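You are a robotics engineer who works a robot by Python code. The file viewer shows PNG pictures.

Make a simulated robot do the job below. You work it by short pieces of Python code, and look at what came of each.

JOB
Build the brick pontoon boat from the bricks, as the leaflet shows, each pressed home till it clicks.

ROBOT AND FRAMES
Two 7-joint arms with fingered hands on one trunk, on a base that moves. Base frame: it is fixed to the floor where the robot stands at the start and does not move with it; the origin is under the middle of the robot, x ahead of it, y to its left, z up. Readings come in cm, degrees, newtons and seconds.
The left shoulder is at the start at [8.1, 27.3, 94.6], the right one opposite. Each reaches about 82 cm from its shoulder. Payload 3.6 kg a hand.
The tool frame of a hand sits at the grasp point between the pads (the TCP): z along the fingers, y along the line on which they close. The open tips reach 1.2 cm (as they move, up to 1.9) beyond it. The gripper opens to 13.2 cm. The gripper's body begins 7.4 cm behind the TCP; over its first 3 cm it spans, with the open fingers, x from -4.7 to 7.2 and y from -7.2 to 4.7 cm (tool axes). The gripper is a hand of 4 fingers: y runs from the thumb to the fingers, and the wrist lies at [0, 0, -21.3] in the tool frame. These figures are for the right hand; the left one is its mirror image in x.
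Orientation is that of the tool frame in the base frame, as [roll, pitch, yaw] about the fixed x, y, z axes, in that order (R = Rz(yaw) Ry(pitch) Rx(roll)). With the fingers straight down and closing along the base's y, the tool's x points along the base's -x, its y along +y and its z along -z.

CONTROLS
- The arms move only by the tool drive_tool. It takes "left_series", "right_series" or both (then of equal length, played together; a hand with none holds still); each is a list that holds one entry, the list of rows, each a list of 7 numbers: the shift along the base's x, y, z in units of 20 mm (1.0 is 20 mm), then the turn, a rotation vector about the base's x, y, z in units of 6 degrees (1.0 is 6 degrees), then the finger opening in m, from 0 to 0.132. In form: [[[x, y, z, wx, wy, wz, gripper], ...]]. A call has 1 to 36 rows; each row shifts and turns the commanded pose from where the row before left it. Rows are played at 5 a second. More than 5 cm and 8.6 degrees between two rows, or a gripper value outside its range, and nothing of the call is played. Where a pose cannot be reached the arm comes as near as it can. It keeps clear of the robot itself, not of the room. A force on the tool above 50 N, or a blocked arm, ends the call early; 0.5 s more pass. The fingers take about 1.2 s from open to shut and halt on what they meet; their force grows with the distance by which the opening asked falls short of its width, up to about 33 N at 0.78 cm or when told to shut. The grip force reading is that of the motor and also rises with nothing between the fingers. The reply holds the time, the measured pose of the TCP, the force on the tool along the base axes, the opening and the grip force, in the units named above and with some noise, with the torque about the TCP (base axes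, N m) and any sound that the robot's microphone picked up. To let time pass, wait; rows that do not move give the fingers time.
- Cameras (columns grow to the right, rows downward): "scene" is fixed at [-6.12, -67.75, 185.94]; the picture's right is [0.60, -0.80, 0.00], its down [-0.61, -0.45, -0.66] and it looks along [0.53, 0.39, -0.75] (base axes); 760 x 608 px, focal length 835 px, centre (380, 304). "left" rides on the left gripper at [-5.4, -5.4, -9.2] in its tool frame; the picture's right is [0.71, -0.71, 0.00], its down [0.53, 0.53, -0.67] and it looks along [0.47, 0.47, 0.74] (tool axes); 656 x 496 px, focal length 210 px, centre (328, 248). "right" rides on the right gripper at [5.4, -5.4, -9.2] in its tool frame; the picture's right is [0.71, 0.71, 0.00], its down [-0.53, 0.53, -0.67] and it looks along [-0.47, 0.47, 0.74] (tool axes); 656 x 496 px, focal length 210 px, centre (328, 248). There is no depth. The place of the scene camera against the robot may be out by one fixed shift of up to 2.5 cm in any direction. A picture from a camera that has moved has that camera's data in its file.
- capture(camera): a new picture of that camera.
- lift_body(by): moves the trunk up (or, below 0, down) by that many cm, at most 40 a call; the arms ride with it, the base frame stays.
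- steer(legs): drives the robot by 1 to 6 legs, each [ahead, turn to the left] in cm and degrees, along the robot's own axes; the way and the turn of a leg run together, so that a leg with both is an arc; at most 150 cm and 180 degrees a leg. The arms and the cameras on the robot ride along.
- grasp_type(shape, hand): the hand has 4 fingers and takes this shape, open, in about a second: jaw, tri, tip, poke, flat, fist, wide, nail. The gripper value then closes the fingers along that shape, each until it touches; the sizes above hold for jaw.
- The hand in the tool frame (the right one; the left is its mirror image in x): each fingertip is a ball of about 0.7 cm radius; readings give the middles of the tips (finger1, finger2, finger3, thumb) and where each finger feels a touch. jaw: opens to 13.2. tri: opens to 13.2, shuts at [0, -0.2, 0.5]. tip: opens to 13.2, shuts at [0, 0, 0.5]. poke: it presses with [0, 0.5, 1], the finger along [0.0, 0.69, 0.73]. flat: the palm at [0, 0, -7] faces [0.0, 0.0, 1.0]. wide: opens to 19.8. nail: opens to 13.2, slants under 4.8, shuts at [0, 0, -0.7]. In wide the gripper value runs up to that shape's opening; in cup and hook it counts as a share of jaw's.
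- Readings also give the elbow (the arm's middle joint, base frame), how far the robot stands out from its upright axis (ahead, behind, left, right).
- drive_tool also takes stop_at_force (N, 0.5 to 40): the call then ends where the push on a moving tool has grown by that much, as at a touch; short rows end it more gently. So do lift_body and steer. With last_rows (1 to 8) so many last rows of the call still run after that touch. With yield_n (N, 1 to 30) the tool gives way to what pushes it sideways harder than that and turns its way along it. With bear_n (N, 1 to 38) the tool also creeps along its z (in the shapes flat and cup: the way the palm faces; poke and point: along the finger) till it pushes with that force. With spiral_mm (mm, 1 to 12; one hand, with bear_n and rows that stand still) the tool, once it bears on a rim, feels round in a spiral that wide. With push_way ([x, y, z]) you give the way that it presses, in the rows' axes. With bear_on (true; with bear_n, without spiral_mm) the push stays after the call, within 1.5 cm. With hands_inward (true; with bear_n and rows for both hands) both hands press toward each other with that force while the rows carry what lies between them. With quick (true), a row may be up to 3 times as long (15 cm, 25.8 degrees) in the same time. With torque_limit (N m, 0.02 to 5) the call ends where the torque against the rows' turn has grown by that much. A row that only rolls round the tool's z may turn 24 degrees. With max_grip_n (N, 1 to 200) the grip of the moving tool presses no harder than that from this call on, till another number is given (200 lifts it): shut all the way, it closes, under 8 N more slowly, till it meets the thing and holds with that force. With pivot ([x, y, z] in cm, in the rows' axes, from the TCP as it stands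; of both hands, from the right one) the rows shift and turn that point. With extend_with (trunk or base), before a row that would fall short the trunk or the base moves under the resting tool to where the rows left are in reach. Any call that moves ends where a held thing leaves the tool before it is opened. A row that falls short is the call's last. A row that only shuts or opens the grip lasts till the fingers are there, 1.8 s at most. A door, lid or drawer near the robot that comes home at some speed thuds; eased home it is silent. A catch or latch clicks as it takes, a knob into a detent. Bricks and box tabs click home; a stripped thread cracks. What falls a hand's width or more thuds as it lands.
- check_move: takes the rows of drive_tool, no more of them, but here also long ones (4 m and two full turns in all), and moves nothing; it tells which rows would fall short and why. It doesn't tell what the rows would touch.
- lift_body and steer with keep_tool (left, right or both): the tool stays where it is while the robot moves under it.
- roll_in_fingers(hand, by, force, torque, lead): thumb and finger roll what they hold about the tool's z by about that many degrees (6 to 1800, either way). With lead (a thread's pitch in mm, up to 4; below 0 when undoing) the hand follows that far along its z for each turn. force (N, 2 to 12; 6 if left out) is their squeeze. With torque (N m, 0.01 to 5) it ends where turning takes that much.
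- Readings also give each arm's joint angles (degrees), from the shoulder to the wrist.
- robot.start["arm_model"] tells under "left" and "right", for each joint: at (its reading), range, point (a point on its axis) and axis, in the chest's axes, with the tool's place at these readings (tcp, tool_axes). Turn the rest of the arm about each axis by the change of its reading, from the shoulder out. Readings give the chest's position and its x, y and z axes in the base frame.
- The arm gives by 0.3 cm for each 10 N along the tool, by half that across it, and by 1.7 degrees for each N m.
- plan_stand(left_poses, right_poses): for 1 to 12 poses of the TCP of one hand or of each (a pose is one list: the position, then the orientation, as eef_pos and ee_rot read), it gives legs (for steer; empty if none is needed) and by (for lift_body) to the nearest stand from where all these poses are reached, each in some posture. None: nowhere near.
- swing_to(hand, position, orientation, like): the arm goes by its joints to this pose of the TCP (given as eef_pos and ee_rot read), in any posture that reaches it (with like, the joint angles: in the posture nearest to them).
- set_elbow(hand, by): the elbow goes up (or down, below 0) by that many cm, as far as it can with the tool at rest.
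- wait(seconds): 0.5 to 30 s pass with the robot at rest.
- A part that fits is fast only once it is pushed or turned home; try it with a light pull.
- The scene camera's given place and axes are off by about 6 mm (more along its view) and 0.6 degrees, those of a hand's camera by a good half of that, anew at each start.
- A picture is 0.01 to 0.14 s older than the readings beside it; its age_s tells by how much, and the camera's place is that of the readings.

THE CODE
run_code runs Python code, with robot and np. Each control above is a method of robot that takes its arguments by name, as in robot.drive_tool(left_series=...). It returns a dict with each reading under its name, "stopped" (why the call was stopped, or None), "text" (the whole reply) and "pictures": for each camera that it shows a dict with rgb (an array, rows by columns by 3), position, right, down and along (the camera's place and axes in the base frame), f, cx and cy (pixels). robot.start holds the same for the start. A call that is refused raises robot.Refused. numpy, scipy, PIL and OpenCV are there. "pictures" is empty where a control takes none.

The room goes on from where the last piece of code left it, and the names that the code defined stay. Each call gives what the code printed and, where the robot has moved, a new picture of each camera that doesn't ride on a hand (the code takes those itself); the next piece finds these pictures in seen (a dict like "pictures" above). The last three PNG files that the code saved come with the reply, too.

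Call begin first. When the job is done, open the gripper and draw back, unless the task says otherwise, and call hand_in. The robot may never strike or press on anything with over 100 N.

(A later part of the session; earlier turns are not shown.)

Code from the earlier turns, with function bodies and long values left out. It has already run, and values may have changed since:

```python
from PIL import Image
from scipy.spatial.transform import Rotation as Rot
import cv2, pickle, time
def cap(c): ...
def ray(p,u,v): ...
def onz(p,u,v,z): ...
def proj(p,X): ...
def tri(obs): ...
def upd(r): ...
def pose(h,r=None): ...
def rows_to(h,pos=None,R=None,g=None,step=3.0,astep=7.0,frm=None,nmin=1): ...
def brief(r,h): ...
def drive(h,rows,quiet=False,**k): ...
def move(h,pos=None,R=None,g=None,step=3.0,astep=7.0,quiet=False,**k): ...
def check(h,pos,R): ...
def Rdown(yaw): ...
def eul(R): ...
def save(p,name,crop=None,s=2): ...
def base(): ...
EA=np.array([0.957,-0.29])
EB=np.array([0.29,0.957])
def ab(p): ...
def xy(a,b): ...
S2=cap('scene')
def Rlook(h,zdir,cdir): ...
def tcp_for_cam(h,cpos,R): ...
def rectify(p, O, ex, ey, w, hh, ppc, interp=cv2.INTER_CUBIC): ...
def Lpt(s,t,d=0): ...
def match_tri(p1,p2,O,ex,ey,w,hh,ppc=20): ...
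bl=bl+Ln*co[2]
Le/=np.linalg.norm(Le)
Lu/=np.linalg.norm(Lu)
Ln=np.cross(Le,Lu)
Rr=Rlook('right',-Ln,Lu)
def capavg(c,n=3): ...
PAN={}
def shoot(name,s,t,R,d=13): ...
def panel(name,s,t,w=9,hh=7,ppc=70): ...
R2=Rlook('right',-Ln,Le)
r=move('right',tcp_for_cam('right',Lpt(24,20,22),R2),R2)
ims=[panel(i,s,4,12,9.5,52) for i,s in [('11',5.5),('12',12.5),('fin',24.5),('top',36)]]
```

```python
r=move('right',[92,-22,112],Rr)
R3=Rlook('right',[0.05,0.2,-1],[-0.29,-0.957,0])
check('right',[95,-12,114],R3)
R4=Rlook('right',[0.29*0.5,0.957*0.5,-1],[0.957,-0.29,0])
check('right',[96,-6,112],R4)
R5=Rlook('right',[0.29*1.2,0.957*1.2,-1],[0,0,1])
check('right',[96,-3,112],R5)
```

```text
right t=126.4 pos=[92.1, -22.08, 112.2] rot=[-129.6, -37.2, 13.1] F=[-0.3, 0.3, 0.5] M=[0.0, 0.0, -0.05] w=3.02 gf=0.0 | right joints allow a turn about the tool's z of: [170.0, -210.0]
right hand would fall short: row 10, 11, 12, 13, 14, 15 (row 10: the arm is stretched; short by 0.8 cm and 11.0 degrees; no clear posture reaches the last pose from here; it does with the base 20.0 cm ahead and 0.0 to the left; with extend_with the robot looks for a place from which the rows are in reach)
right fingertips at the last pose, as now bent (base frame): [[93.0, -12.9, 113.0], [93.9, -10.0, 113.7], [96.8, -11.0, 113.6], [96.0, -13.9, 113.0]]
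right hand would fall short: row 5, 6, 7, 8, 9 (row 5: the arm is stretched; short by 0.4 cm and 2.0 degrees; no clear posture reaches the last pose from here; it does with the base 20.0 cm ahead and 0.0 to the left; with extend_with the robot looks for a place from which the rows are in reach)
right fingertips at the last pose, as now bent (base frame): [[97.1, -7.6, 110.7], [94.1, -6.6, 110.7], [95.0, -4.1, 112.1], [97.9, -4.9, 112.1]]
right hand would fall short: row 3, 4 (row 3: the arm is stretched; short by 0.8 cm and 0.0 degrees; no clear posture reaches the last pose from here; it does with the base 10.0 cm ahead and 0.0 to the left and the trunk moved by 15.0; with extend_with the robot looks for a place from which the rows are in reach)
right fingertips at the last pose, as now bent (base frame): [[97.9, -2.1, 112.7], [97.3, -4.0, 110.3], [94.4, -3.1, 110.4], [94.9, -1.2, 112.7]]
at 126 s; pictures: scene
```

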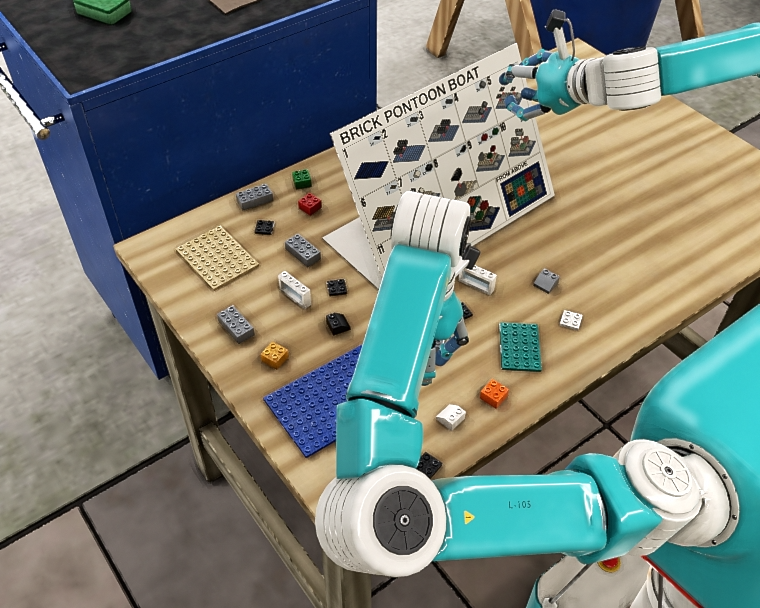

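```python
def v3(a,b,z): return np.array([*(a*EA+b*EB),z])
def T(a,b,z): return np.array([*xy(a,b),z])
R6=Rlook('left',v3(0.35,1,-0.6),v3(-1,0,0.3))
check('left',T(22,42,98),R6)
r=move('left',T(22,42,98),R6); print(r['left_joint angles'])
p=capavg('left'); save(p,'left.png',s=2)
```

```text
every row is in reach
left fingertips at the last pose, as now bent (base frame): [[62.7, 0.2, 96.6], [65.0, -1.7, 96.3], [66.1, -0.7, 98.9], [63.8, 1.3, 99.2]]
left t=131.1 pos=[64.33, -0.57, 98.09] rot=[-126.1, -33.6, -14.2] F=[-0.7, -0.8, -0.5] M=[-0.03, 0.0, -0.02] w=2.93 gf=0.0 | left joints allow a turn about the tool's z of: [240.0, -110.0]
[96.4, 62.7, -87.1, 75.2, -97.6, 26.4, 64.7]
at 131 s; pictures: scene, left.png
```

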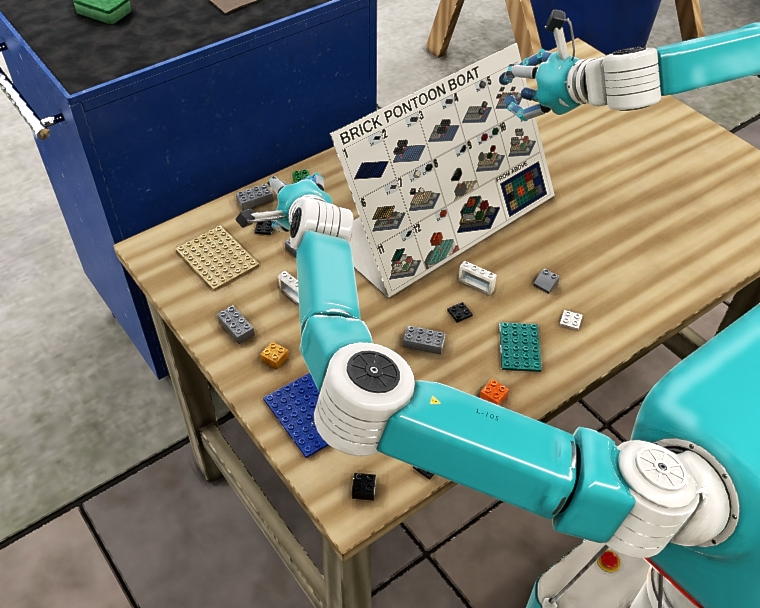

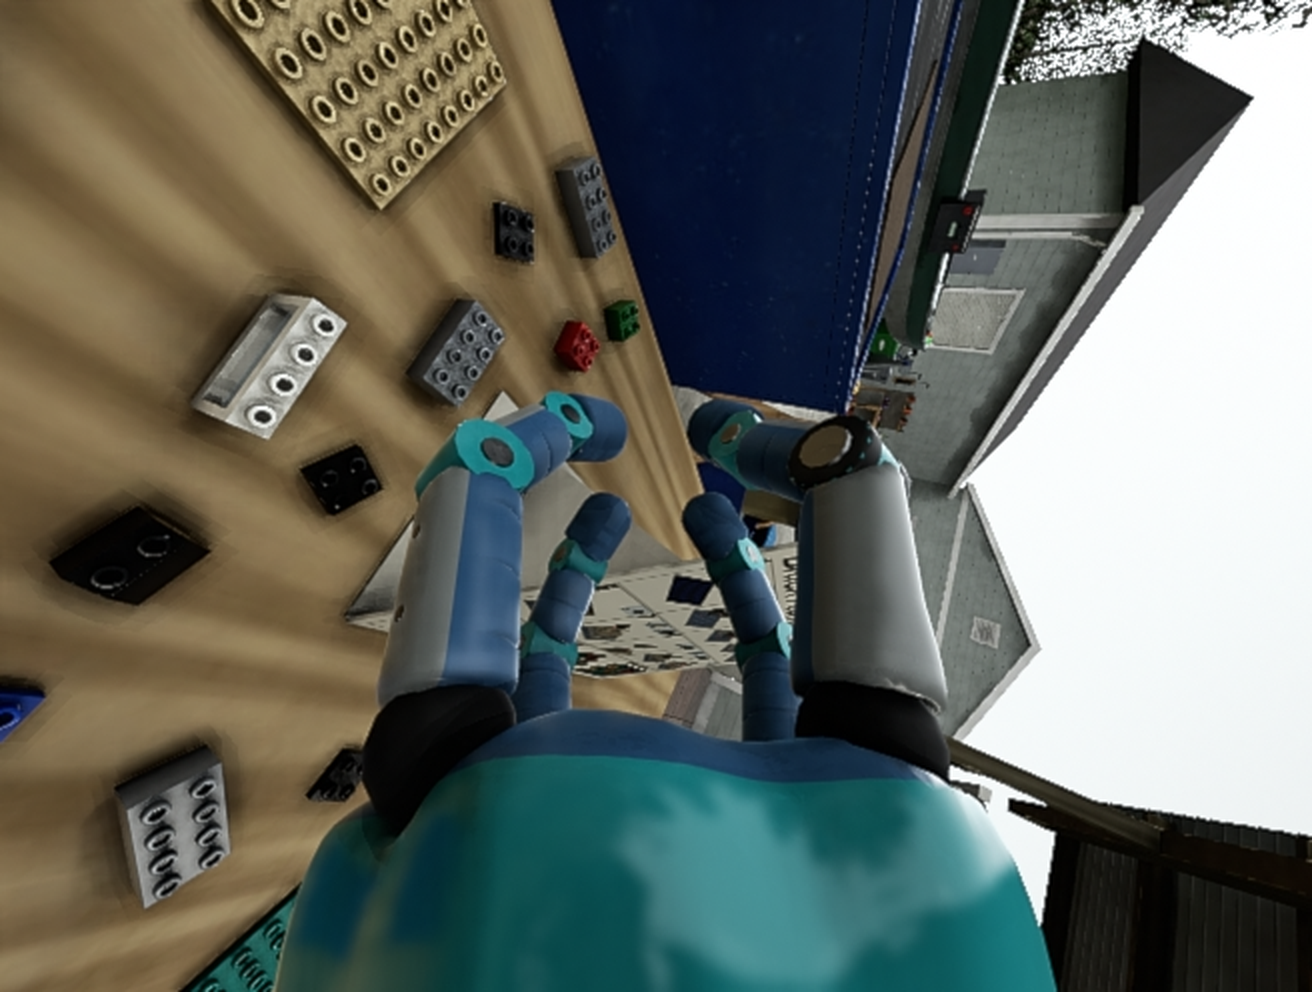

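```python
R7=Rlook('left',v3(0.5,1,-0.6),v3(-1,0,0.3))
check('left',T(20,48,98),R7)
r=move('left',T(20,48,98),R7,g=0.13); r=upd(robot.wait(seconds=1))
p=capavg('left'); save(p,'left.png',s=2)
```

```text
every row is in reach
left fingertips at the last pose, as now bent (base frame): [[62.7, 6.5, 96.4], [64.8, 4.4, 96.2], [65.9, 5.3, 98.8], [63.8, 7.5, 99.0]]
left t=132.2 pos=[64.0, 5.67, 97.85] rot=[-125.9, -35.6, -20.5] F=[-0.7, 0.1, -0.2] M=[0.01, 0.05, 0.03] w=12.34 gf=0.1 | left joints allow a turn about the tool's z of: [180.0, -200.0]
at 133 s; pictures: scene, left.png
```

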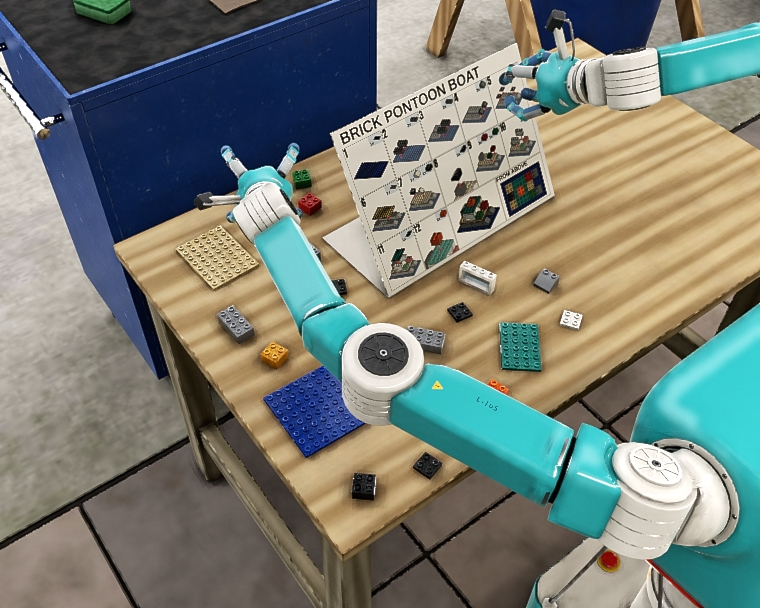

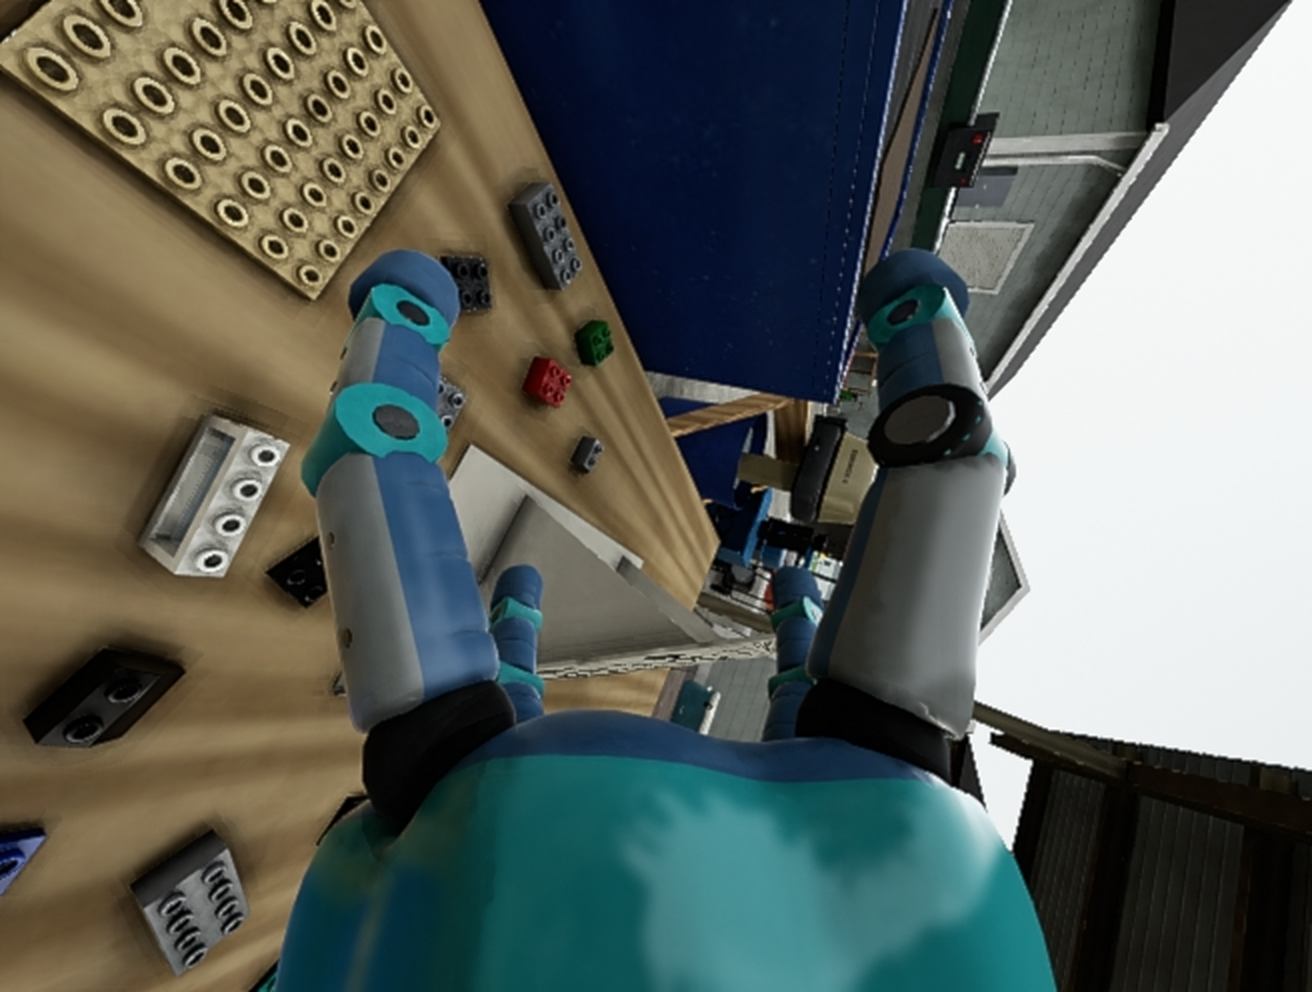

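```python
print(ab(onz(p,588/2,455/2,76.5)),ab(onz(p,549/2,381/2,76.5)),ab(onz(p,594/2,342/2,76.5)))
PL_behind=p
r=move('left',T(15,15,100),Rlook('left',[0,0,-1],v3(0,1,0)),g=0.03); print(r['left_joint angles'])
Rd=Rlook('right',[0,0,-1],v3(0.3,1,0))
r=move('right',T(75,8,100),Rd); print(r['right_joint angles'])
r=move('right',T(76,6,81),Rd)
r=move('right',T(76,6,73.5),Rd,step=0.25,stop_at_force=3); print(r['text'])
```

```text
[46.98 58.1 ] [36.38 59.99] [39.   66.93]
left t=136.1 pos=[49.66, -24.49, 100.04] rot=[179.9, 0.2, -62.1] F=[-0.6, -0.2, -0.2] M=[0.0, -0.03, 0.01] w=2.97 gf=0.1 | left joints allow a turn about the tool's z of: [170.0, -180.0]
[105.3, 78.8, -77.4, 95.1, -69.4, 100.0, -5.6]
right t=138.8 pos=[105.03, -48.57, 99.87] rot=[179.9, -0.1, 11.5] F=[-0.4, -0.3, -0.6] M=[0.01, 0.02, 0.0] w=3.02 gf=0.1 | right joints allow a turn about the tool's z of: [140.0, -210.0]
[117.8, 77.2, -85.3, 115.2, -60.5, 91.7, 34.4]
right t=140.8 pos=[105.48, -50.83, 80.96] rot=[-179.7, 0.2, 11.5] F=[-0.5, 0.7, 0.1] M=[-0.02, -0.03, -0.01] w=3.02 gf=0.0 | right joints allow a turn about the tool's z of: [130.0, -210.0]
right t=144.6 pos=[105.47, -50.83, 77.32] rot=[-179.7, 0.1, 11.5] F=[0.0, 0.4, 1.3] M=[0.03, -0.02, 0.06] w=3.02 gf=0.1 STOP:stopped in row 17 (right hand): the force on the tool changed by as much as was asked; the commanded pose now lies on the row's line, as far along as the tool got | right_touch: [[2.11, 0.16, 1.37], -, -, -] / right joints allow a turn about the tool's z of: [120.0, -210.0] / stopped in row 17 (right hand): the force on the tool changed by as much as was asked; the commanded pose now lies on the row's line, as far along as the tool got
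time_s: 144.6
left_eef_pos: [49.67, -24.52, 100.05]
left_ee_rot: [-180.0, 0.1, -62.0]
left_contact_force: [-0.2, 0.1, -0.5]
left_moment: [0.03, 0.01, 0.02]
left_grip_width: 2.97
left_finger_force: 0.2
left_shape: jaw
left_fingertips: [[-2.16, 0.08, 0.46], [0.05, 2.22, 0.51], [2.15, 0.04, 0.56], [-0.01, -2.24, 0.5]]
left_joint angles: [106.3, 78.9, -78.9, 95.1, -68.9, 99.3, -5.7]
left_elbow: [27.83, -42.6, 116.04]
right_eef_pos: [105.47, -50.83, 77.32]
right_ee_rot: [-179.7, 0.1, 11.5]
right_contact_force: [0.0, 0.4, 1.3]
right_moment: [0.03, -0.02, 0.06]
right_grip_width: 3.02
right_finger_force: 0.1
right_shape: jaw
right_fingertips: [[2.21, 0.12, 0.46], [0.06, 2.16, 0.46], [-2.11, 0.08, 0.44], [0.08, -2.1, 0.46]]
right_touch: [[2.11, 0.16, 1.37], -, -, -]
right_joint angles: [95.0, 73.3, -99.7, 128.4, -91.5, 65.7, 45.6]
right_elbow: [126.0, -67.98, 110.49]
right joints allow a turn about the tool's z of: [120.0, -210.0]
trunk travel left (down, up): [-30.0, 37.6]
robot x, y, heading: [69.73, -79.21, 73.9]
stands out: [57.8, 26.0, 58.1, 57.8]
chest position: [70.58, -77.58, 102.24]
chest axes: [[0.2743, 0.9568, -0.0962], [-0.9613, 0.2755, 0.0], [0.0265, 0.0925, 0.9954]]
stopped in row 17 (right hand): the force on the tool changed by as much as was asked; the commanded pose now lies on the row's line, as far along as the tool got
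at 145 s; pictures: scene
```

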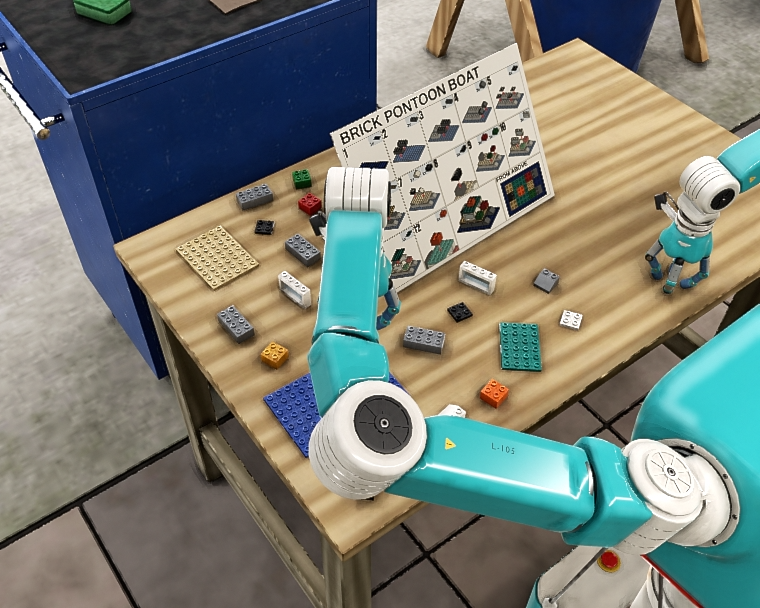

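```python
ZT=76.0
r=move('right',T(76,6,95),Rd)
def Rc(h,az):  # tool straight down, camera at azimuth az (base frame, deg) from the tool axis
    return Rlook(h,[0,0,-1],[np.cos(np.radians(az)),np.sin(np.radians(az)),0])
r=move('left',T(15,18,84),Rc('left',73),g=0.132)
robot.wait(seconds=0.7)
p=capavg('left'); CAL=[p]
save(p,'left.png',s=2)
def topview(p,c,z,w=24,hh=24,ppc=40,ang=0):
    ex=np.array([np.cos(np.radians(ang)),np.sin(np.radians(ang)),0]); ey=np.array([ex[1],-ex[0],0])
    O=np.array([c[0],c[1],z])-ex*w/2-ey*hh/2
    return rectify(p,O,ex,ey,w,hh,ppc)
Image.fromarray(topview(p,xy(15,20),77.1,26,20,45,-17)).save('rect.png')
```

```text
right t=146.3 pos=[105.52, -50.88, 95.02] rot=[179.9, -0.2, 11.5] F=[0.3, 0.8, 0.0] M=[-0.02, -0.04, 0.0] w=3.03 gf=0.0 | right joints allow a turn about the tool's z of: [140.0, -210.0]
left t=148.1 pos=[50.68, -21.79, 84.03] rot=[-180.0, 0.2, -62.0] F=[-0.1, -0.1, -0.1] M=[0.01, 0.01, 0.01] w=13.14 gf=0.0 | left joints allow a turn about the tool's z of: [160.0, -180.0]
at 149 s; pictures: scene, left.png, rect.png
```

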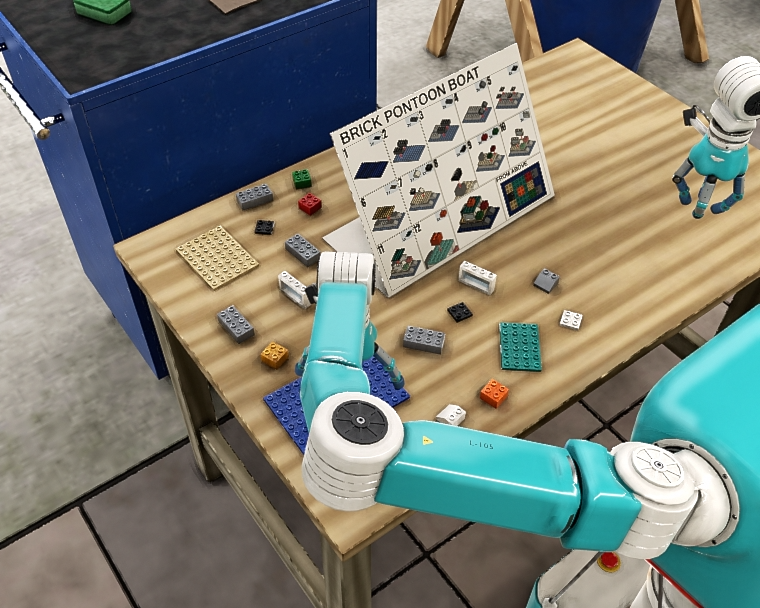

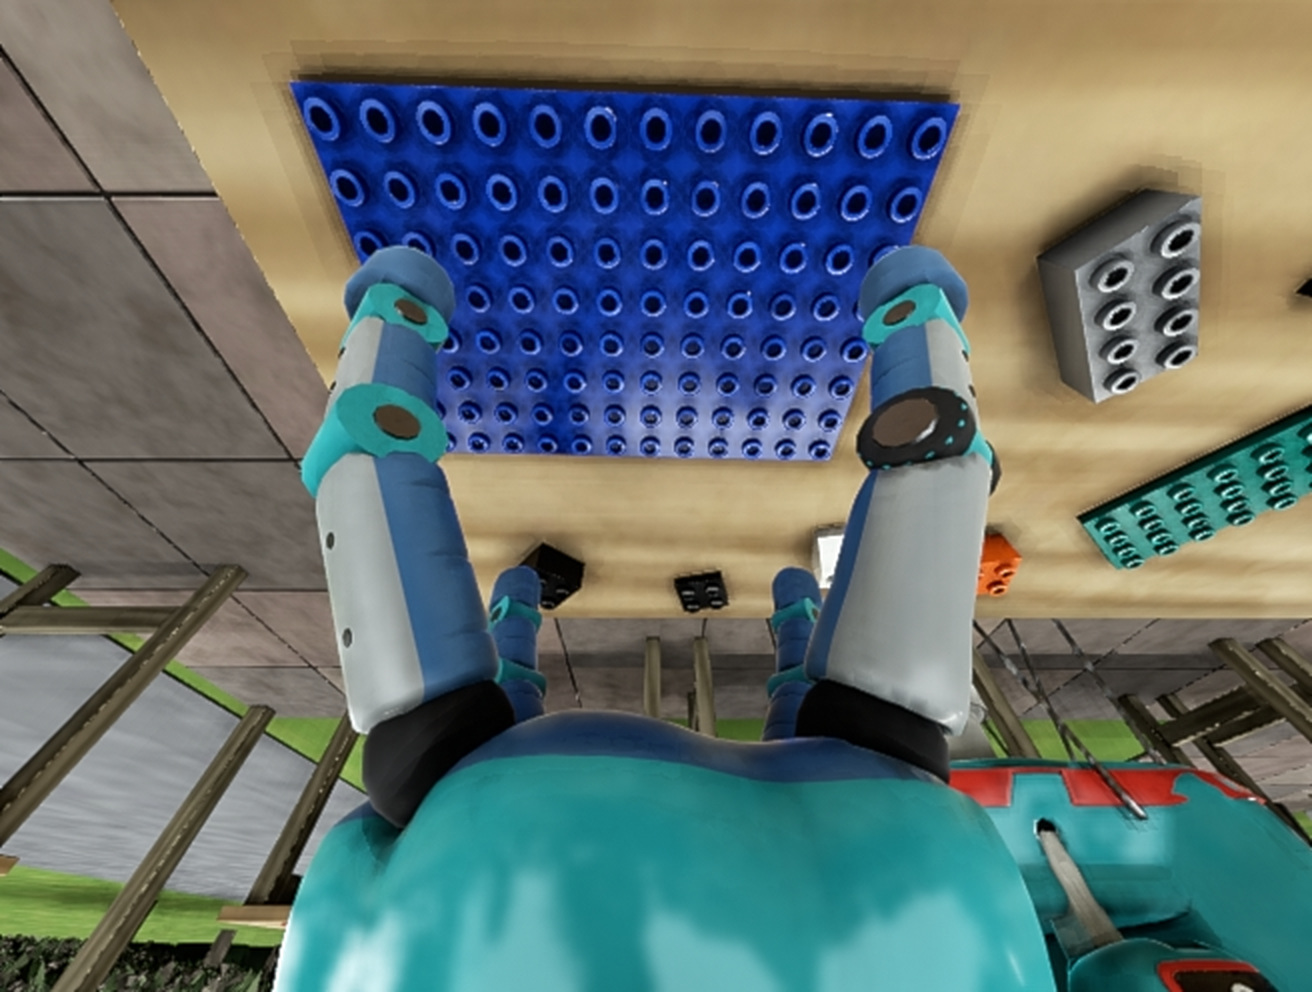

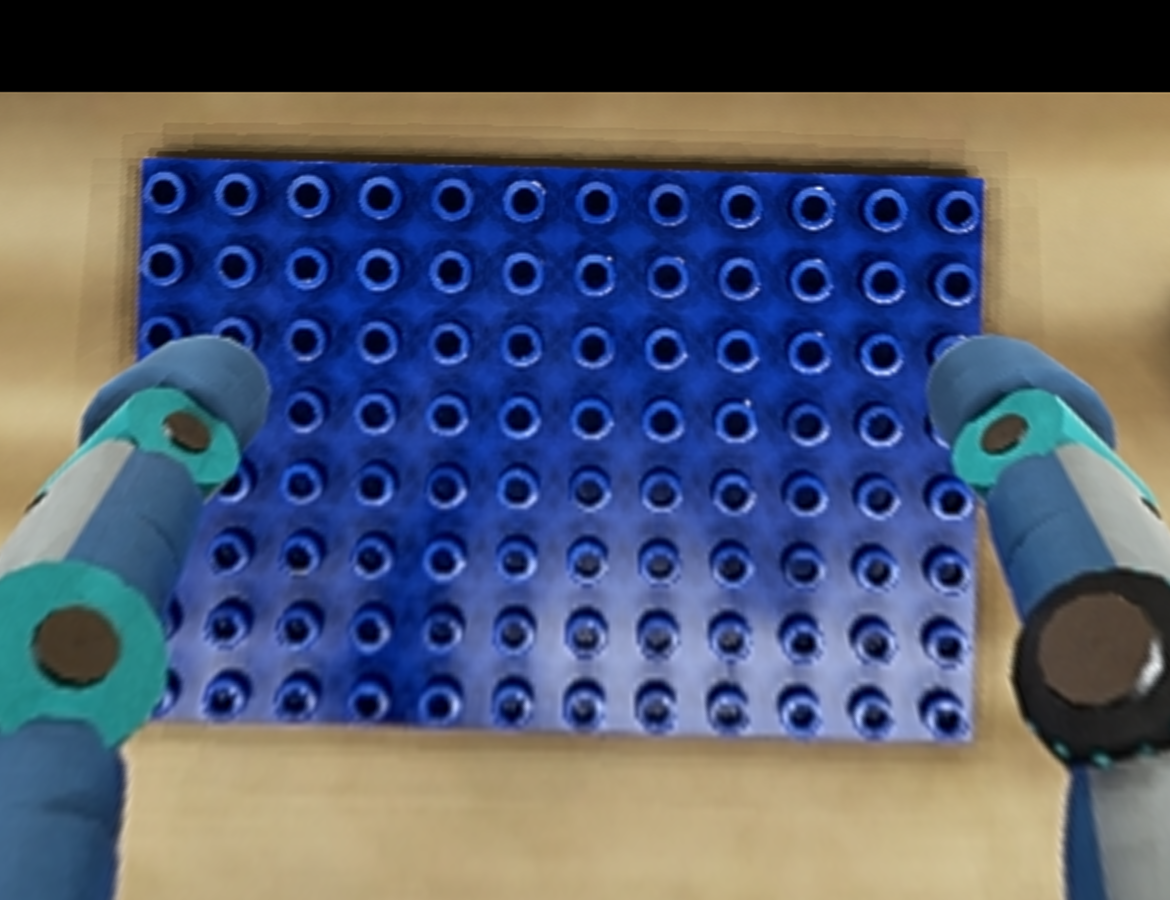

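```python
for az,a,b,z in [(130,14,18,83),(190,17,20,82),(73,15,20,88),(10,14,20,82),(-50,15,22,83),(73,15,20,81)]:
    r=move('left',T(a,b,max(z,84)),Rc('left',az),astep=8,quiet=True)
    r=move('left',T(a,b,z),Rc('left',az),quiet=True)
    r=upd(robot.wait(seconds=0.7)); brief(r,'left')
    CAL.append(capavg('left',4))
r=move('left',T(15,15,92),None)
def ringtpl(ppc):
    n=int(0.56*ppc); yy,xx=np.mgrid[-n:n+1,-n:n+1]; rr=np.hypot(xx,yy)/ppc
    t=np.where(rr<0.29,-1.0,np.where(rr<0.46,1.0,np.where(rr<0.56,-0.35,0)))
    t=cv2.GaussianBlur(t.astype(np.float32),(0,0),0.035*ppc); m=(rr<0.58)
    t=(t-t[m].mean())*m
    return t/np.linalg.norm(t),m.astype(np.float32)
def ringmap(p,c,z,w,hh,ppc=30):
    im=topview(p,c,z,w,hh,ppc).astype(np.float32)
    g=np.log(im.sum(2)/3+12)
    t,m=ringtpl(ppc)
    num=cv2.filter2D(g,-1,t); s1=cv2.filter2D(g,-1,m); s2=cv2.filter2D(g*g,-1,m)
    var=np.maximum(s2-s1*s1/m.sum(),0)+m.sum()*0.03**2
    return num/np.sqrt(var)
def find_studs(p,pts,z,rad=0.45,ppc=30,thr=0.4):
    pts=np.array(pts)[:,:2]; c=(pts.min(0)+pts.max(0))/2; w,hh=np.ceil(pts.max(0)-pts.min(0)+2*rad+2)
    M=ringmap(p,c,z,w,hh,ppc); out=[]
    for k,q in enumerate(pts):
        u=(q[0]-c[0]+w/2)*ppc-.5; v=(c[1]-q[1]+hh/2)*ppc-.5; n=int(rad*ppc); ui,vi=int(round(u)),int(round(v))
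        sub=M[vi-n:vi+n+1,ui-n:ui+n+1]; j,i=np.unravel_index(sub.argmax(),sub.shape)
        if sub[j,i]<thr or i in(0,2*n) or j in (0,2*n): continue
        di=0.5*(sub[j,i-1]-sub[j,i+1])/(sub[j,i-1]-2*sub[j,i]+sub[j,i+1]); dj=0.5*(sub[j-1,i]-sub[j+1,i])/(sub[j-1,i]-2*sub[j,i]+sub[j+1,i])
        x=(ui-n+i+di+.5)/ppc-w/2+c[0]; y=c[1]+hh/2-(vi-n+j+dj+.5)/ppc
        out.append((k,x,y,sub[j,i]))
    return np.array(out).reshape(-1,4)
def R2d(a): a=np.radians(a); return np.array([[np.cos(a),-np.sin(a)],[np.sin(a),np.cos(a)]])
def grid(ni,nj): return np.array([[(i-(ni-1)/2)*1.6,(j-(nj-1)/2)*1.6] for i in range(ni) for j in range(nj)])
def place(loc,ps): return loc@R2d(ps[2]).T+ps[:2]
cc=xy(15,20)+R2d(-17)@np.array([(556-585)/45,(450-455)/45]); BP=np.array([*cc,-18.5]); print(BP)
G=grid(12,8)
for p in CAL:
    o=find_studs(p,place(G,BP),77.1,0.6); k=o[:,0].astype(int); d=o[:,1:3]-place(G,BP)[k]
    print(len(o),np.median(d,0),d.std(0),np.median(o[:,3]))
```

```text
left t=152.0 pos=[49.55, -21.32, 82.98] rot=[179.9, 0.3, -5.2] F=[-0.6, -0.5, 0.3] M=[0.02, 0.02, 0.01] w=13.14 gf=0.0 | left_mean force: [-0.04, -0.2, 0.18]
left t=155.4 pos=[52.92, -20.31, 81.99] rot=[179.8, 0.2, 55.2] F=[-0.1, 0.5, 0.7] M=[0.02, -0.01, 0.02] w=13.14 gf=0.1 | left_mean force: [0.25, -0.22, 0.01]
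left t=160.1 pos=[51.14, -19.75, 88.07] rot=[179.7, 0.2, -62.2] F=[-0.1, -0.1, 0.1] M=[-0.01, 0.0, 0.03] w=13.14 gf=0.0 | left_mean force: [-0.13, -0.08, -0.26]
left t=163.5 pos=[50.19, -19.66, 82.26] rot=[179.9, 0.0, -125.5] F=[-0.4, 0.3, -0.4] M=[0.02, 0.01, 0.01] w=13.14 gf=0.1 | left_mean force: [0.09, -0.32, 0.09]
left t=167.2 pos=[51.7, -17.75, 82.92] rot=[179.9, -0.1, 174.7] F=[-0.3, 1.1, 0.0] M=[0.01, -0.03, -0.01] w=13.14 gf=0.1 | left_mean force: [0.16, -0.19, -0.4]
left t=172.1 pos=[51.25, -19.64, 81.13] rot=[179.8, 0.1, -62.1] F=[-0.4, 0.6, -0.6] M=[-0.02, -0.04, 0.03] w=13.14 gf=0.0 | left_mean force: [-0.09, -0.05, 0.36]
left t=173.6 pos=[49.65, -24.49, 92.01] rot=[179.8, 0.1, -62.1] F=[0.4, -0.3, -0.1] M=[0.02, 0.01, 0.01] w=13.14 gf=0.0 | left joints allow a turn about the tool's z of: [170.0, -180.0]
[ 50.51 -19.63 -18.5 ]
90 [-0.04 -0.01] [0.08 0.05] 0.8346758484840393
86 [0.27 0.11] [0.08 0.03] 0.8484096229076385
89 [0.24 0.47] [0.07 0.09] 0.839693546295166
94 [-0.1  -0.08] [0.04 0.05] 0.8179936110973358
91 [-0.22  0.34] [0.08 0.03] 0.8701192140579224
17 [0.09 0.47] [0.12 0.18] 0.43808767199516296
83 [-0.2   0.05] [0.11 0.08] 0.7615978717803955
at 174 s; pictures: scene
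```

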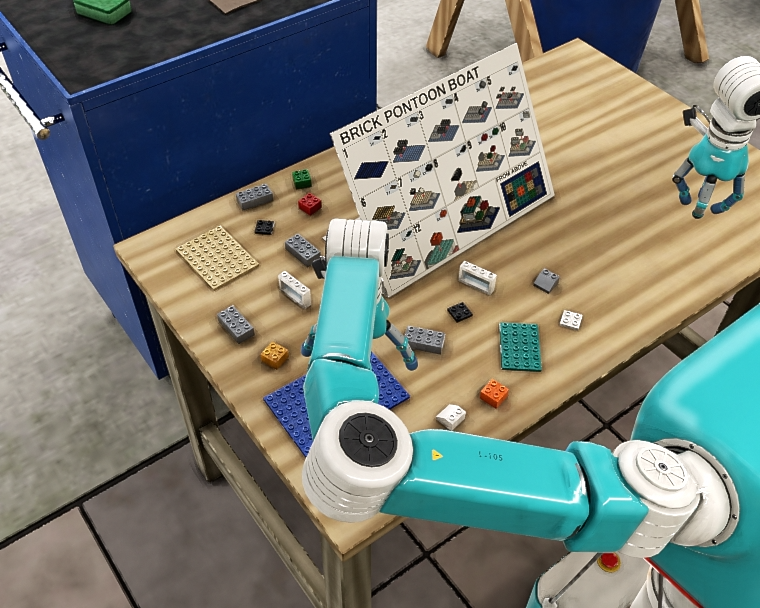

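```python
from scipy.optimize import least_squares
CORR={'left':np.zeros(6),'right':np.zeros(6)}
def corr(p,c):
    Rm=np.stack([p['right'],p['down'],p['along']],1); q=dict(p)
    Rm=Rot.from_matrix(Rm).as_matrix()
    q['position']=p['position']+Rm@c[:3]; Rn=Rm@Rot.from_rotvec(np.radians(c[3:6])).as_matrix()
    q['right'],q['down'],q['along']=Rn.T
    return q
def calib(views,G,ps,z,c0,rad=0.7,freez=False):
    c=c0.copy(); ps=ps.copy()
    for it in range(3):
        obs=[]
        for p in views:
            q=corr(p,c); o=find_studs(q,place(G,ps),z,rad if it==0 else 0.35,thr=0.65)
            if len(o)<8: obs.append(None); continue
            uv=proj(q,np.c_[o[:,1:3],np.full(len(o),z)]); obs.append((o[:,0].astype(int),uv))
        def res(x):
            out=[]
            for p,o in zip(views,obs):
                if o is None: continue
                W=np.c_[place(G,x[6:9]),np.full(len(G),z+(x[9] if freez else 0))]
                out.append((proj(corr(p,x[:6]),W[o[0]])-o[1]).ravel())
            out.append([x[9]*0.01])
            return np.concatenate(out)
        s=least_squares(res,np.r_[c,ps,0],loss='soft_l1',f_scale=0.5); c=s.x[:6]; ps=s.x[6:9]
    print('corr',c.round(3).tolist(),'pose',ps.round(3).tolist(),'dz',s.x[9],'rms px',np.std(s.fun))
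    for p in views:
        o=find_studs(corr(p,c),place(G,ps),z,0.35,thr=0.65); d=o[:,1:3]-place(G,ps)[o[:,0].astype(int)]
        print(len(o),np.median(d,0).round(3).tolist(),d.std(0).round(3).tolist())
    return c,ps
CORR['left'],BP=calib(CAL,G,BP+[0.05,0.25,0],77.09,CORR['left'])
```

```text
corr [0.026, -0.007, -0.077, 1.029, 0.325, -1.56] pose [50.459, -19.247, -16.997] dz 0.0 rms px 1.0188046082186606
73 [0.04, -0.049] [0.037, 0.021]
75 [0.018, 0.038] [0.042, 0.024]
81 [-0.071, -0.026] [0.041, 0.021]
71 [0.001, -0.036] [0.03, 0.014]
82 [0.162, 0.012] [0.047, 0.022]
83 [-0.04, 0.119] [0.036, 0.035]
68 [-0.048, -0.024] [0.028, 0.055]
at 174 s; pictures: none, as the robot has not moved
```

```python
OBS=[]
for p in CAL:
    q=corr(p,CORR['left']); o=find_studs(q,place(G,BP),77.09,0.45,thr=0.7)
    OBS.append((o[:,0].astype(int),proj(q,np.c_[o[:,1:3],np.full(len(o),77.09)])))
W=np.c_[place(G,BP),np.full(96,77.09)]
for p,o in zip(CAL,OBS):
    s=least_squares(lambda x:(proj(corr(p,x),W[o[0]])-o[1]).ravel(),CORR['left'],loss='soft_l1',f_scale=0.3)
    q=corr(p,s.x); Rm=np.stack([p['right'],p['down'],p['along']],1)
    print(s.x.round(2),'rms',np.std(s.fun).round(2),'world dt',(Rm@s.x[:3]).round(2),'world dw',(Rm@s.x[3:]).round(2))
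def projd(q,X,f,k,cx,cy):
    X=X-q['position'];z=X@q['along'];x=X@q['right']/z;y=X@q['down']/z;s=1+k*(x*x+y*y)
    return np.stack([cx+f*x*s,cy+f*y*s],-1)
def res(x):
    return np.concatenate([(projd(corr(p,x[4+6*i:10+6*i]),W[o[0]],*x[:4])-o[1]).ravel() for i,(p,o) in enumerate(zip(CAL,OBS))])
s=least_squares(res,np.r_[209.6,0,328,248,np.tile(CORR['left'],len(CAL))],loss='soft_l1',f_scale=0.3)
print(s.x[:4].tolist(),np.std(s.fun)); print(s.x[4:].reshape(-1,6))
```

```text
[-0.21 -0.25 -0.11  0.36  0.81 -1.2 ] rms 0.09 world dt [-0.13  0.31 -0.08] world dw [0.4  0.08 1.44]
[-0.2  -0.21 -0.12  0.28  0.86 -1.22] rms 0.08 world dt [-0.31  0.06 -0.05] world dw [0.11 0.32 1.48]
[-0.11 -0.11 -0.12  0.35  0.79 -1.26] rms 0.09 world dt [-0.14 -0.14  0.01] world dw [-0.32  0.31  1.46]
[-0.28 -0.3  -0.16  0.29  0.96 -1.18] rms 0.08 world dt [-0.17  0.4  -0.09] world dw [ 0.31 -0.02  1.52]
[-0.15 -0.08 -0.06  0.27  0.83 -1.2 ] rms 0.08 world dt [ 0.07  0.17 -0.01] world dw [ 0.23 -0.24  1.45]
[-0.18 -0.35 -0.13  0.28  1.06 -1.05] rms 0.08 world dt [ 0.36 -0.15 -0.14] world dw [-0.27 -0.12  1.48]
[-0.06 -0.15 -0.18  0.52  0.67 -1.16] rms 0.09 world dt [0.01 0.24 0.04] world dw [0.58 0.12 1.31]
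[253.4663290772661, -0.00034938671306091465, 327.57487394805787, 296.1076101997259] 0.08428533046567593
[[ -0.29  -0.75  -5.09 -11.56   0.85  -1.13]
 [ -0.3   -0.65  -4.78 -11.52   0.93  -1.06]
 [ -0.17  -0.55  -4.47 -11.54   0.79  -1.17]
 [ -0.4   -0.94  -6.38 -11.62   0.99  -1.05]
 [ -0.22  -0.51  -4.43 -11.59   0.83  -1.13]
 [ -0.28  -0.8   -4.75 -11.55   1.09  -0.93]
 [ -0.11  -0.53  -4.25 -11.34   0.68  -1.09]]
at 174 s; pictures: none, as the robot has not moved
```

```python
def Rm_(p): return Rot.from_matrix(np.stack([p['right'],p['down'],p['along']],1))
PV=[]
for p,o in zip(CAL,OBS):
    s=least_squares(lambda x:(proj(corr(p,x),W[o[0]])-o[1]).ravel(),CORR['left'],loss='soft_l1',f_scale=0.3)
    q=corr(p,s.x); Rp=Rot.from_euler('z',BP[2],degrees=True)
    PV.append((Rp.inv().apply(q['position']-[BP[0],BP[1],77.09]),Rp.inv()*Rm_(q)))
def res(x,show=False):
    out=[]; Rp=Rot.from_euler('z',x[8],degrees=True)
    for p,(t,Rq) in zip(CAL,PV):
        q=corr(p,x[:6]); dt=Rp.apply(t)+[x[6],x[7],77.09]-q['position']; dw=np.degrees((Rp*Rq*Rm_(q).inv()).as_rotvec())
        if show: print(dt,dw)
        out+=[dt/0.1,dw/0.15]
    return np.concatenate(out)
s=least_squares(res,np.r_[np.zeros(6),BP]); print(s.x); res(s.x,True)
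CORR['left']=s.x[:6]; BP=s.x[6:9]
ps=[cap('left') for i in range(8)]
print(np.std([p['position'] for p in ps],0).tolist(),np.degrees(np.std([p['along'] for p in ps],0)))
rs=[robot.wait(seconds=0.5) for i in range(5)]
print([x['left_eef_pos'] for x in rs],[x['left_ee_rot'] for x in rs])
```

```text
[ -0.26  -0.2   -0.11   0.33   1.38  -1.77  50.46 -19.27 -16.21]
[-0.01  0.03 -0.03] [ 0.03  0.04 -0.01]
[-0.02 -0.05 -0.01] [-0.06 -0.02  0.03]
[0.06 0.06 0.06] [-0.1  -0.    0.01]
[-0.08  0.12 -0.04] [-0.06 -0.07  0.07]
[-0.12 -0.05  0.04] [0.02 0.07 0.  ]
[ 0.07 -0.08 -0.1 ] [-0.12  0.22  0.04]
[ 0.1  -0.03  0.08] [ 0.21  0.07 -0.14]
[7.105427357601002e-15, 0.0, 0.0] [0. 0. 0.]
[[49.67, -24.49, 92.03], [49.68, -24.49, 92.02], [49.68, -24.49, 92.01], [49.67, -24.49, 92.02], [49.67, -24.49, 92.02]] [[179.8, 0.1, -62.1], [179.8, 0.1, -62.1], [179.8, 0.1, -62.1], [179.8, 0.1, -62.1], [179.8, 0.1, -62.1]]
at 176 s; pictures: scene
```

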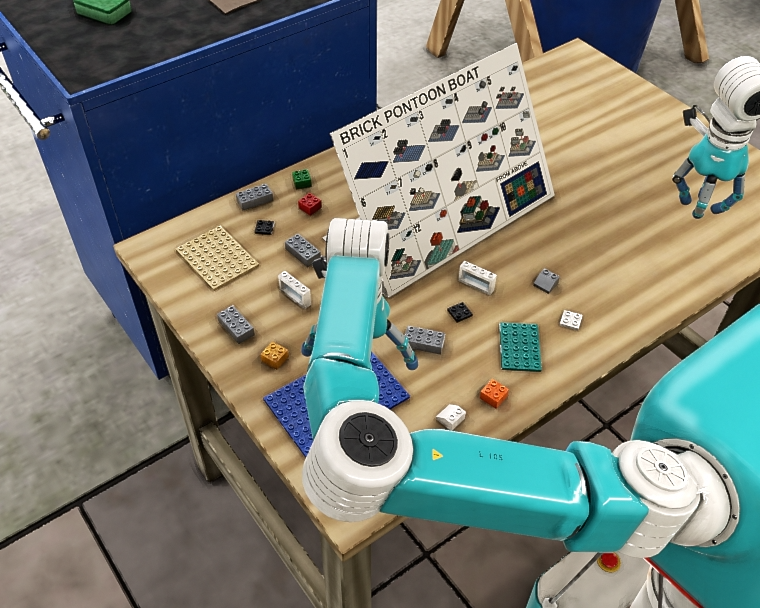

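```python
def res2(x): return np.r_[res(x),x[:3]/0.3,x[3:6]/0.35]
s=least_squares(res2,np.r_[np.zeros(6),BP]); print(s.x); res(s.x,True)
CORR['left']=s.x[:6]; BP=s.x[6:9]
def look(h,n=3): return corr(capavg(h,n),CORR[h])
# scene-camera offset from the plate corners
cor=place(np.array([[-9.6,6.4],[9.6,6.4],[9.6,-6.4],[-9.6,-6.4]]),BP)
sp=np.array([onz(S2,u,v,76.64)[:2] for u,v in [(263.5,398),(364.5,344),(409.5,396),(306.5,456)]])
print(cor-sp); SOFF=(cor-sp).mean(0)
def sc(u,v,z): return onz(S2,u,v,z)[:2]+SOFF
MAP={'greyA':(236,320,78.2),'greyB':(302,246,78.2),'greyC':(254,193,78.2),'greyD':(424,336,78.2),'slope1':(546,277,77.6),
 'bp1':(427,464,76.9),'bp2':(336,286,76.9),'bp3':(264,226,76.9),'bp4':(459,311,76.9),'tan':(217,256,76.9),'black':(364,483,78.2),
 'wslope':(451,414,77.6),'bslope':(337,321,77.6),'red':(310,200,78.2),'green':(301,175,78.2),'win1':(295,280,80),'win2':(478,269,80),
 'teal':(520,346,76.9),'orange':(494,390,78.2),'yellow':(274,351,78.2),'wplate':(571,318,76.9)}
MAP={k:sc(*v) for k,v in MAP.items()}; MAP['slope2']=xy(47,58.1)
for k,v in MAP.items(): print(k,v,ab(v))
print('leaflet',ab(Lpt(0,1.5)),ab(Lpt(42,1.5)),ab(Lpt(0,31)),Lpt(0,31)[2],'flap',ab(sc(323,240,76)))
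print('table',[ab(sc(u,v,76)) for u,v in [(114,247),(343,555),(579,39)]],'cab',ab(sc(160,378,0)))
r=move('right',[*MAP['slope1'],90],Rc('right',60),g=0.09)
r=move('right',[*MAP['slope1'],83],Rc('right',60)); robot.wait(seconds=0.5)
p=look('right'); save(p,'right.png',s=2,crop=(128,0,528,330))
```

```text
[  0.    -0.22  -0.14   0.33  -0.06  -0.15  50.47 -19.23 -18.37]
[-0.06  0.03 -0.04] [ 0.04  0.03 -0.01]
[-0.03  0.02 -0.01] [-0.05 -0.01  0.03]
[0.06 0.05 0.06] [-0.11  0.01  0.01]
[-0.06  0.1  -0.04] [-0.05 -0.07  0.07]
[-0.14 -0.04  0.04] [0.03 0.06 0.  ]
[ 0.1 -0.1 -0.1] [-0.11  0.21  0.04]
[ 0.13 -0.06  0.08] [ 0.22  0.07 -0.14]
[[-0.12 -2.05]
 [-0.04 -1.85]
 [ 0.03 -1.94]
 [-0.13 -2.01]]
greyA [51.83  3.41] [ 8.94 42.32]
greyB [71.9   5.81] [27.45 50.44]
greyC [77.46 22.58] [27.91 68.1 ]
greyD [ 67.81 -23.95] [32.17 20.77]
slope1 [ 92.1  -33.44] [58.17 18.74]
bp1 [ 48.9  -37.57] [18.02  2.25]
bp2 [68.78 -4.51] [27.46 39.66]
bp3 [72.66 15.9 ] [25.25 60.31]
bp4 [ 76.82 -25.1 ] [41.13 22.28]
tan [61.65 17.51] [14.25 58.66]
black [ 40.27 -32.42] [8.27 4.68]
wslope [ 57.98 -35.8 ] [26.2   6.58]
bslope [ 62.15 -10.04] [22.72 32.44]
red [82.36 12.6 ] [35.49 59.97]
green [86.95 18.72] [38.11 67.16]
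win1 [63.54  0.19] [21.08 42.63]
win2 [ 84.54 -23.77] [48.13 25.79]
teal [ 76.43 -37.39] [44.31 10.41]
orange [ 65.39 -38.94] [34.2   5.72]
yellow [50.67 -6.08] [10.58 32.9 ]
wplate [ 86.87 -41.31] [55.45  9.69]
slope2 [92.83  7.47] [47.  58.1]
leaflet [33.86 33.21] [75.79 35.48] [33.32 47.99] 103.49620344431212 flap [32.55 51.36]
table [array([ 0.39, 72.95]), array([ 0.1, -1.6]), array([120.61,  71.63])] cab [ 6.66 99.72]
right t=178.2 pos=[92.05, -33.48, 89.93] rot=[179.6, -0.2, 14.8] F=[0.0, 0.0, 0.3] M=[0.04, -0.02, 0.01] w=9.0 gf=0.0 | right joints allow a turn about the tool's z of: [170.0, -200.0]
right t=179.3 pos=[92.17, -33.11, 83.12] rot=[-179.7, 0.3, 15.3] F=[-0.9, 0.2, 0.3] M=[-0.03, -0.02, -0.02] w=9.0 gf=0.0 | right joints allow a turn about the tool's z of: [170.0, -200.0]
at 180 s; pictures: scene, right.png
```

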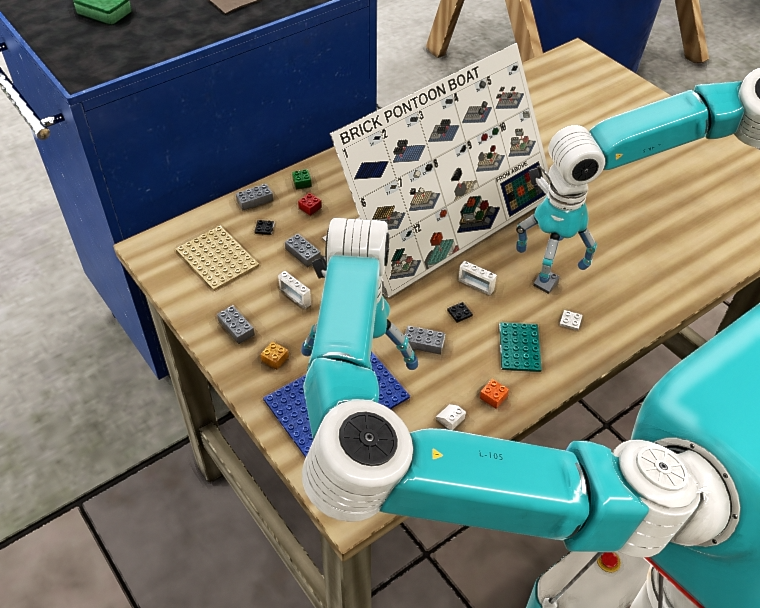

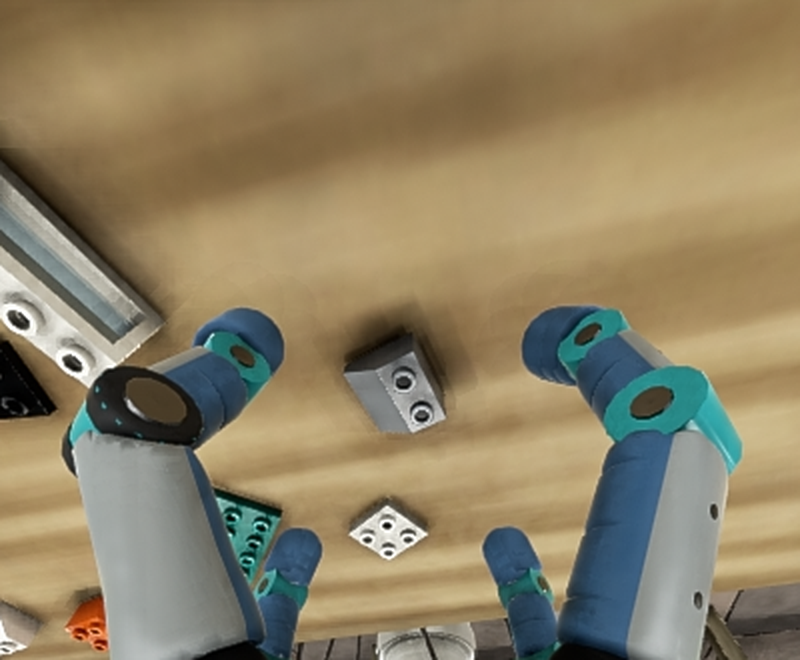

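```python
from scipy.optimize import minimize
from scipy.ndimage import map_coordinates
SH=0.45
def box_edges(a,b,h):
    c=[(-a,-b),(a,-b),(a,b),(-a,b)];E=[]
    for i in range(4):
        p,q=c[i],c[(i+1)%4]; E+=[((*p,0),(*q,0)),((*p,h),(*q,h)),((*p,0),(*p,h))]
    return np.array(E,float)
def mk(ni,nj,h): return dict(ni=ni,nj=nj,h=h,studs=grid(ni,nj),edges=box_edges(ni*.8-.01,nj*.8-.01,h))
def mkslope(lip=0.6):
    a=1.59;h=1.92;pr=[(-a,0),(a,0),(a,lip),(0,h),(-a,h)];E=[]
    for i in range(5):
        p,q=pr[i],pr[(i+1)%5]
        for s in(-a,a): E.append(((p[0],s,p[1]),(q[0],s,q[1])))
        E.append(((p[0],-a,p[1]),(p[0],a,p[1])))
    return dict(ni=2,nj=2,h=h,studs=np.array([[-.8,-.8],[-.8,.8]]),edges=np.array(E,float))
MOD={'b24':mk(4,2,1.92),'b22':mk(2,2,1.92),'p22':mk(2,2,.64),'tan':mk(8,6,.64),'teal':mk(4,6,.64),'win':mk(4,1,3.84),'slope':mkslope(),'blue':mk(12,8,.64)}
def fit_piece(p,m,c,z0,yaw=None,rad=1.5,yrad=90,ppc=30):
    m=MOD[m]; z=z0+m['h']+SH; ext=np.ceil(2*(np.linalg.norm(m['studs'],axis=1).max()+rad*1.5+1))
    M=ringmap(p,c,z,ext,ext,ppc); M=np.maximum(M,0)**2
    def score(x,y,a):
        st=m['studs']@R2d(a).T
        u=(np.asarray(x)[...,None]+st[:,0]+ext/2)*ppc-.5; v=(ext/2-np.asarray(y)[...,None]-st[:,1])*ppc-.5
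        return map_coordinates(M,[v,u],order=1).mean(-1)
    gx,gy=np.meshgrid(np.arange(-rad,rad+.01,.07),np.arange(-rad,rad+.01,.07)); best=(-1,)
    y0=0 if yaw is None else yaw
    for a in np.arange(y0-yrad,y0+yrad+.1,min(3,6/np.linalg.norm(m['studs'],axis=1).max())):
        s=score(gx,gy,a); k=s.argmax()
        if s.flat[k]>best[0]: best=(s.flat[k],gx.flat[k],gy.flat[k],a)
    x0=np.array(best[1:]); 
    s=minimize(lambda x:-score([x[0]],[x[1]],x[2])[0],x0,method='Nelder-Mead',options=dict(initial_simplex=[x0,x0+[.04,0,0],x0+[0,.04,0],x0+[0,0,1]],xatol=1e-3,fatol=1e-5))
    return np.array([c[0]+s.x[0],c[1]+s.x[1],s.x[2]]),float(np.sqrt(-s.fun))
def wpts(loc,ps,z0): 
    loc=np.array(loc,float); sh=loc.shape; loc=loc.reshape(-1,3)
    return np.c_[place(loc[:,:2],ps),loc[:,2]+z0].reshape(sh)
def overlay(p,items,name='ov.png',size=900,margin=25,both=True):
    allp=np.concatenate([proj(p,wpts(MOD[m]['edges'],ps,z0)).reshape(-1,2) for m,ps,z0,*_ in items])
    c=(allp.min(0)+allp.max(0))/2; hw=(allp.max(0)-allp.min(0)).max()/2+margin
    if both: size=int(size*0.7)
    s=size/(2*hw); A=np.array([[s,0,-(c[0]-hw)*s+0.5*s-0.5],[0,s,-(c[1]-hw)*s+0.5*s-0.5]])
    im=cv2.warpAffine(p['rgb'],A,(size,size),flags=cv2.INTER_CUBIC); im=(255*(im/255.)**0.75).astype(np.uint8); raw=im.copy()
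    f=lambda X:((proj(p,X)-(c-hw))*s*16).astype(np.int32)
    for it in items:
        m,ps,z0=it[:3]; col=it[3] if len(it)>3 else (255,0,255); M=MOD[m]
        for e in wpts(M['edges'],ps,z0): cv2.polylines(im,[f(e)],False,col,1,cv2.LINE_AA,4)
        t=np.linspace(0,2*np.pi,24)
        for st in M['studs']:
            cv2.polylines(im,[f(wpts(np.c_[st[0]+.47*np.cos(t),st[1]+.47*np.sin(t),0*t+M['h']+SH],ps,z0))],False,col,1,cv2.LINE_AA,4)
    Image.fromarray(np.hstack([raw,im]) if both else im).save(name)
ps,q=fit_piece(p,'slope',MAP['slope1'],ZT,yaw=170,yrad=50); print(ps,q)
overlay(p,[('slope',ps,ZT)])
```

```text
[ 91.67 -33.5  176.42] 0.6932830553630976
at 180 s; pictures: ov.png
```

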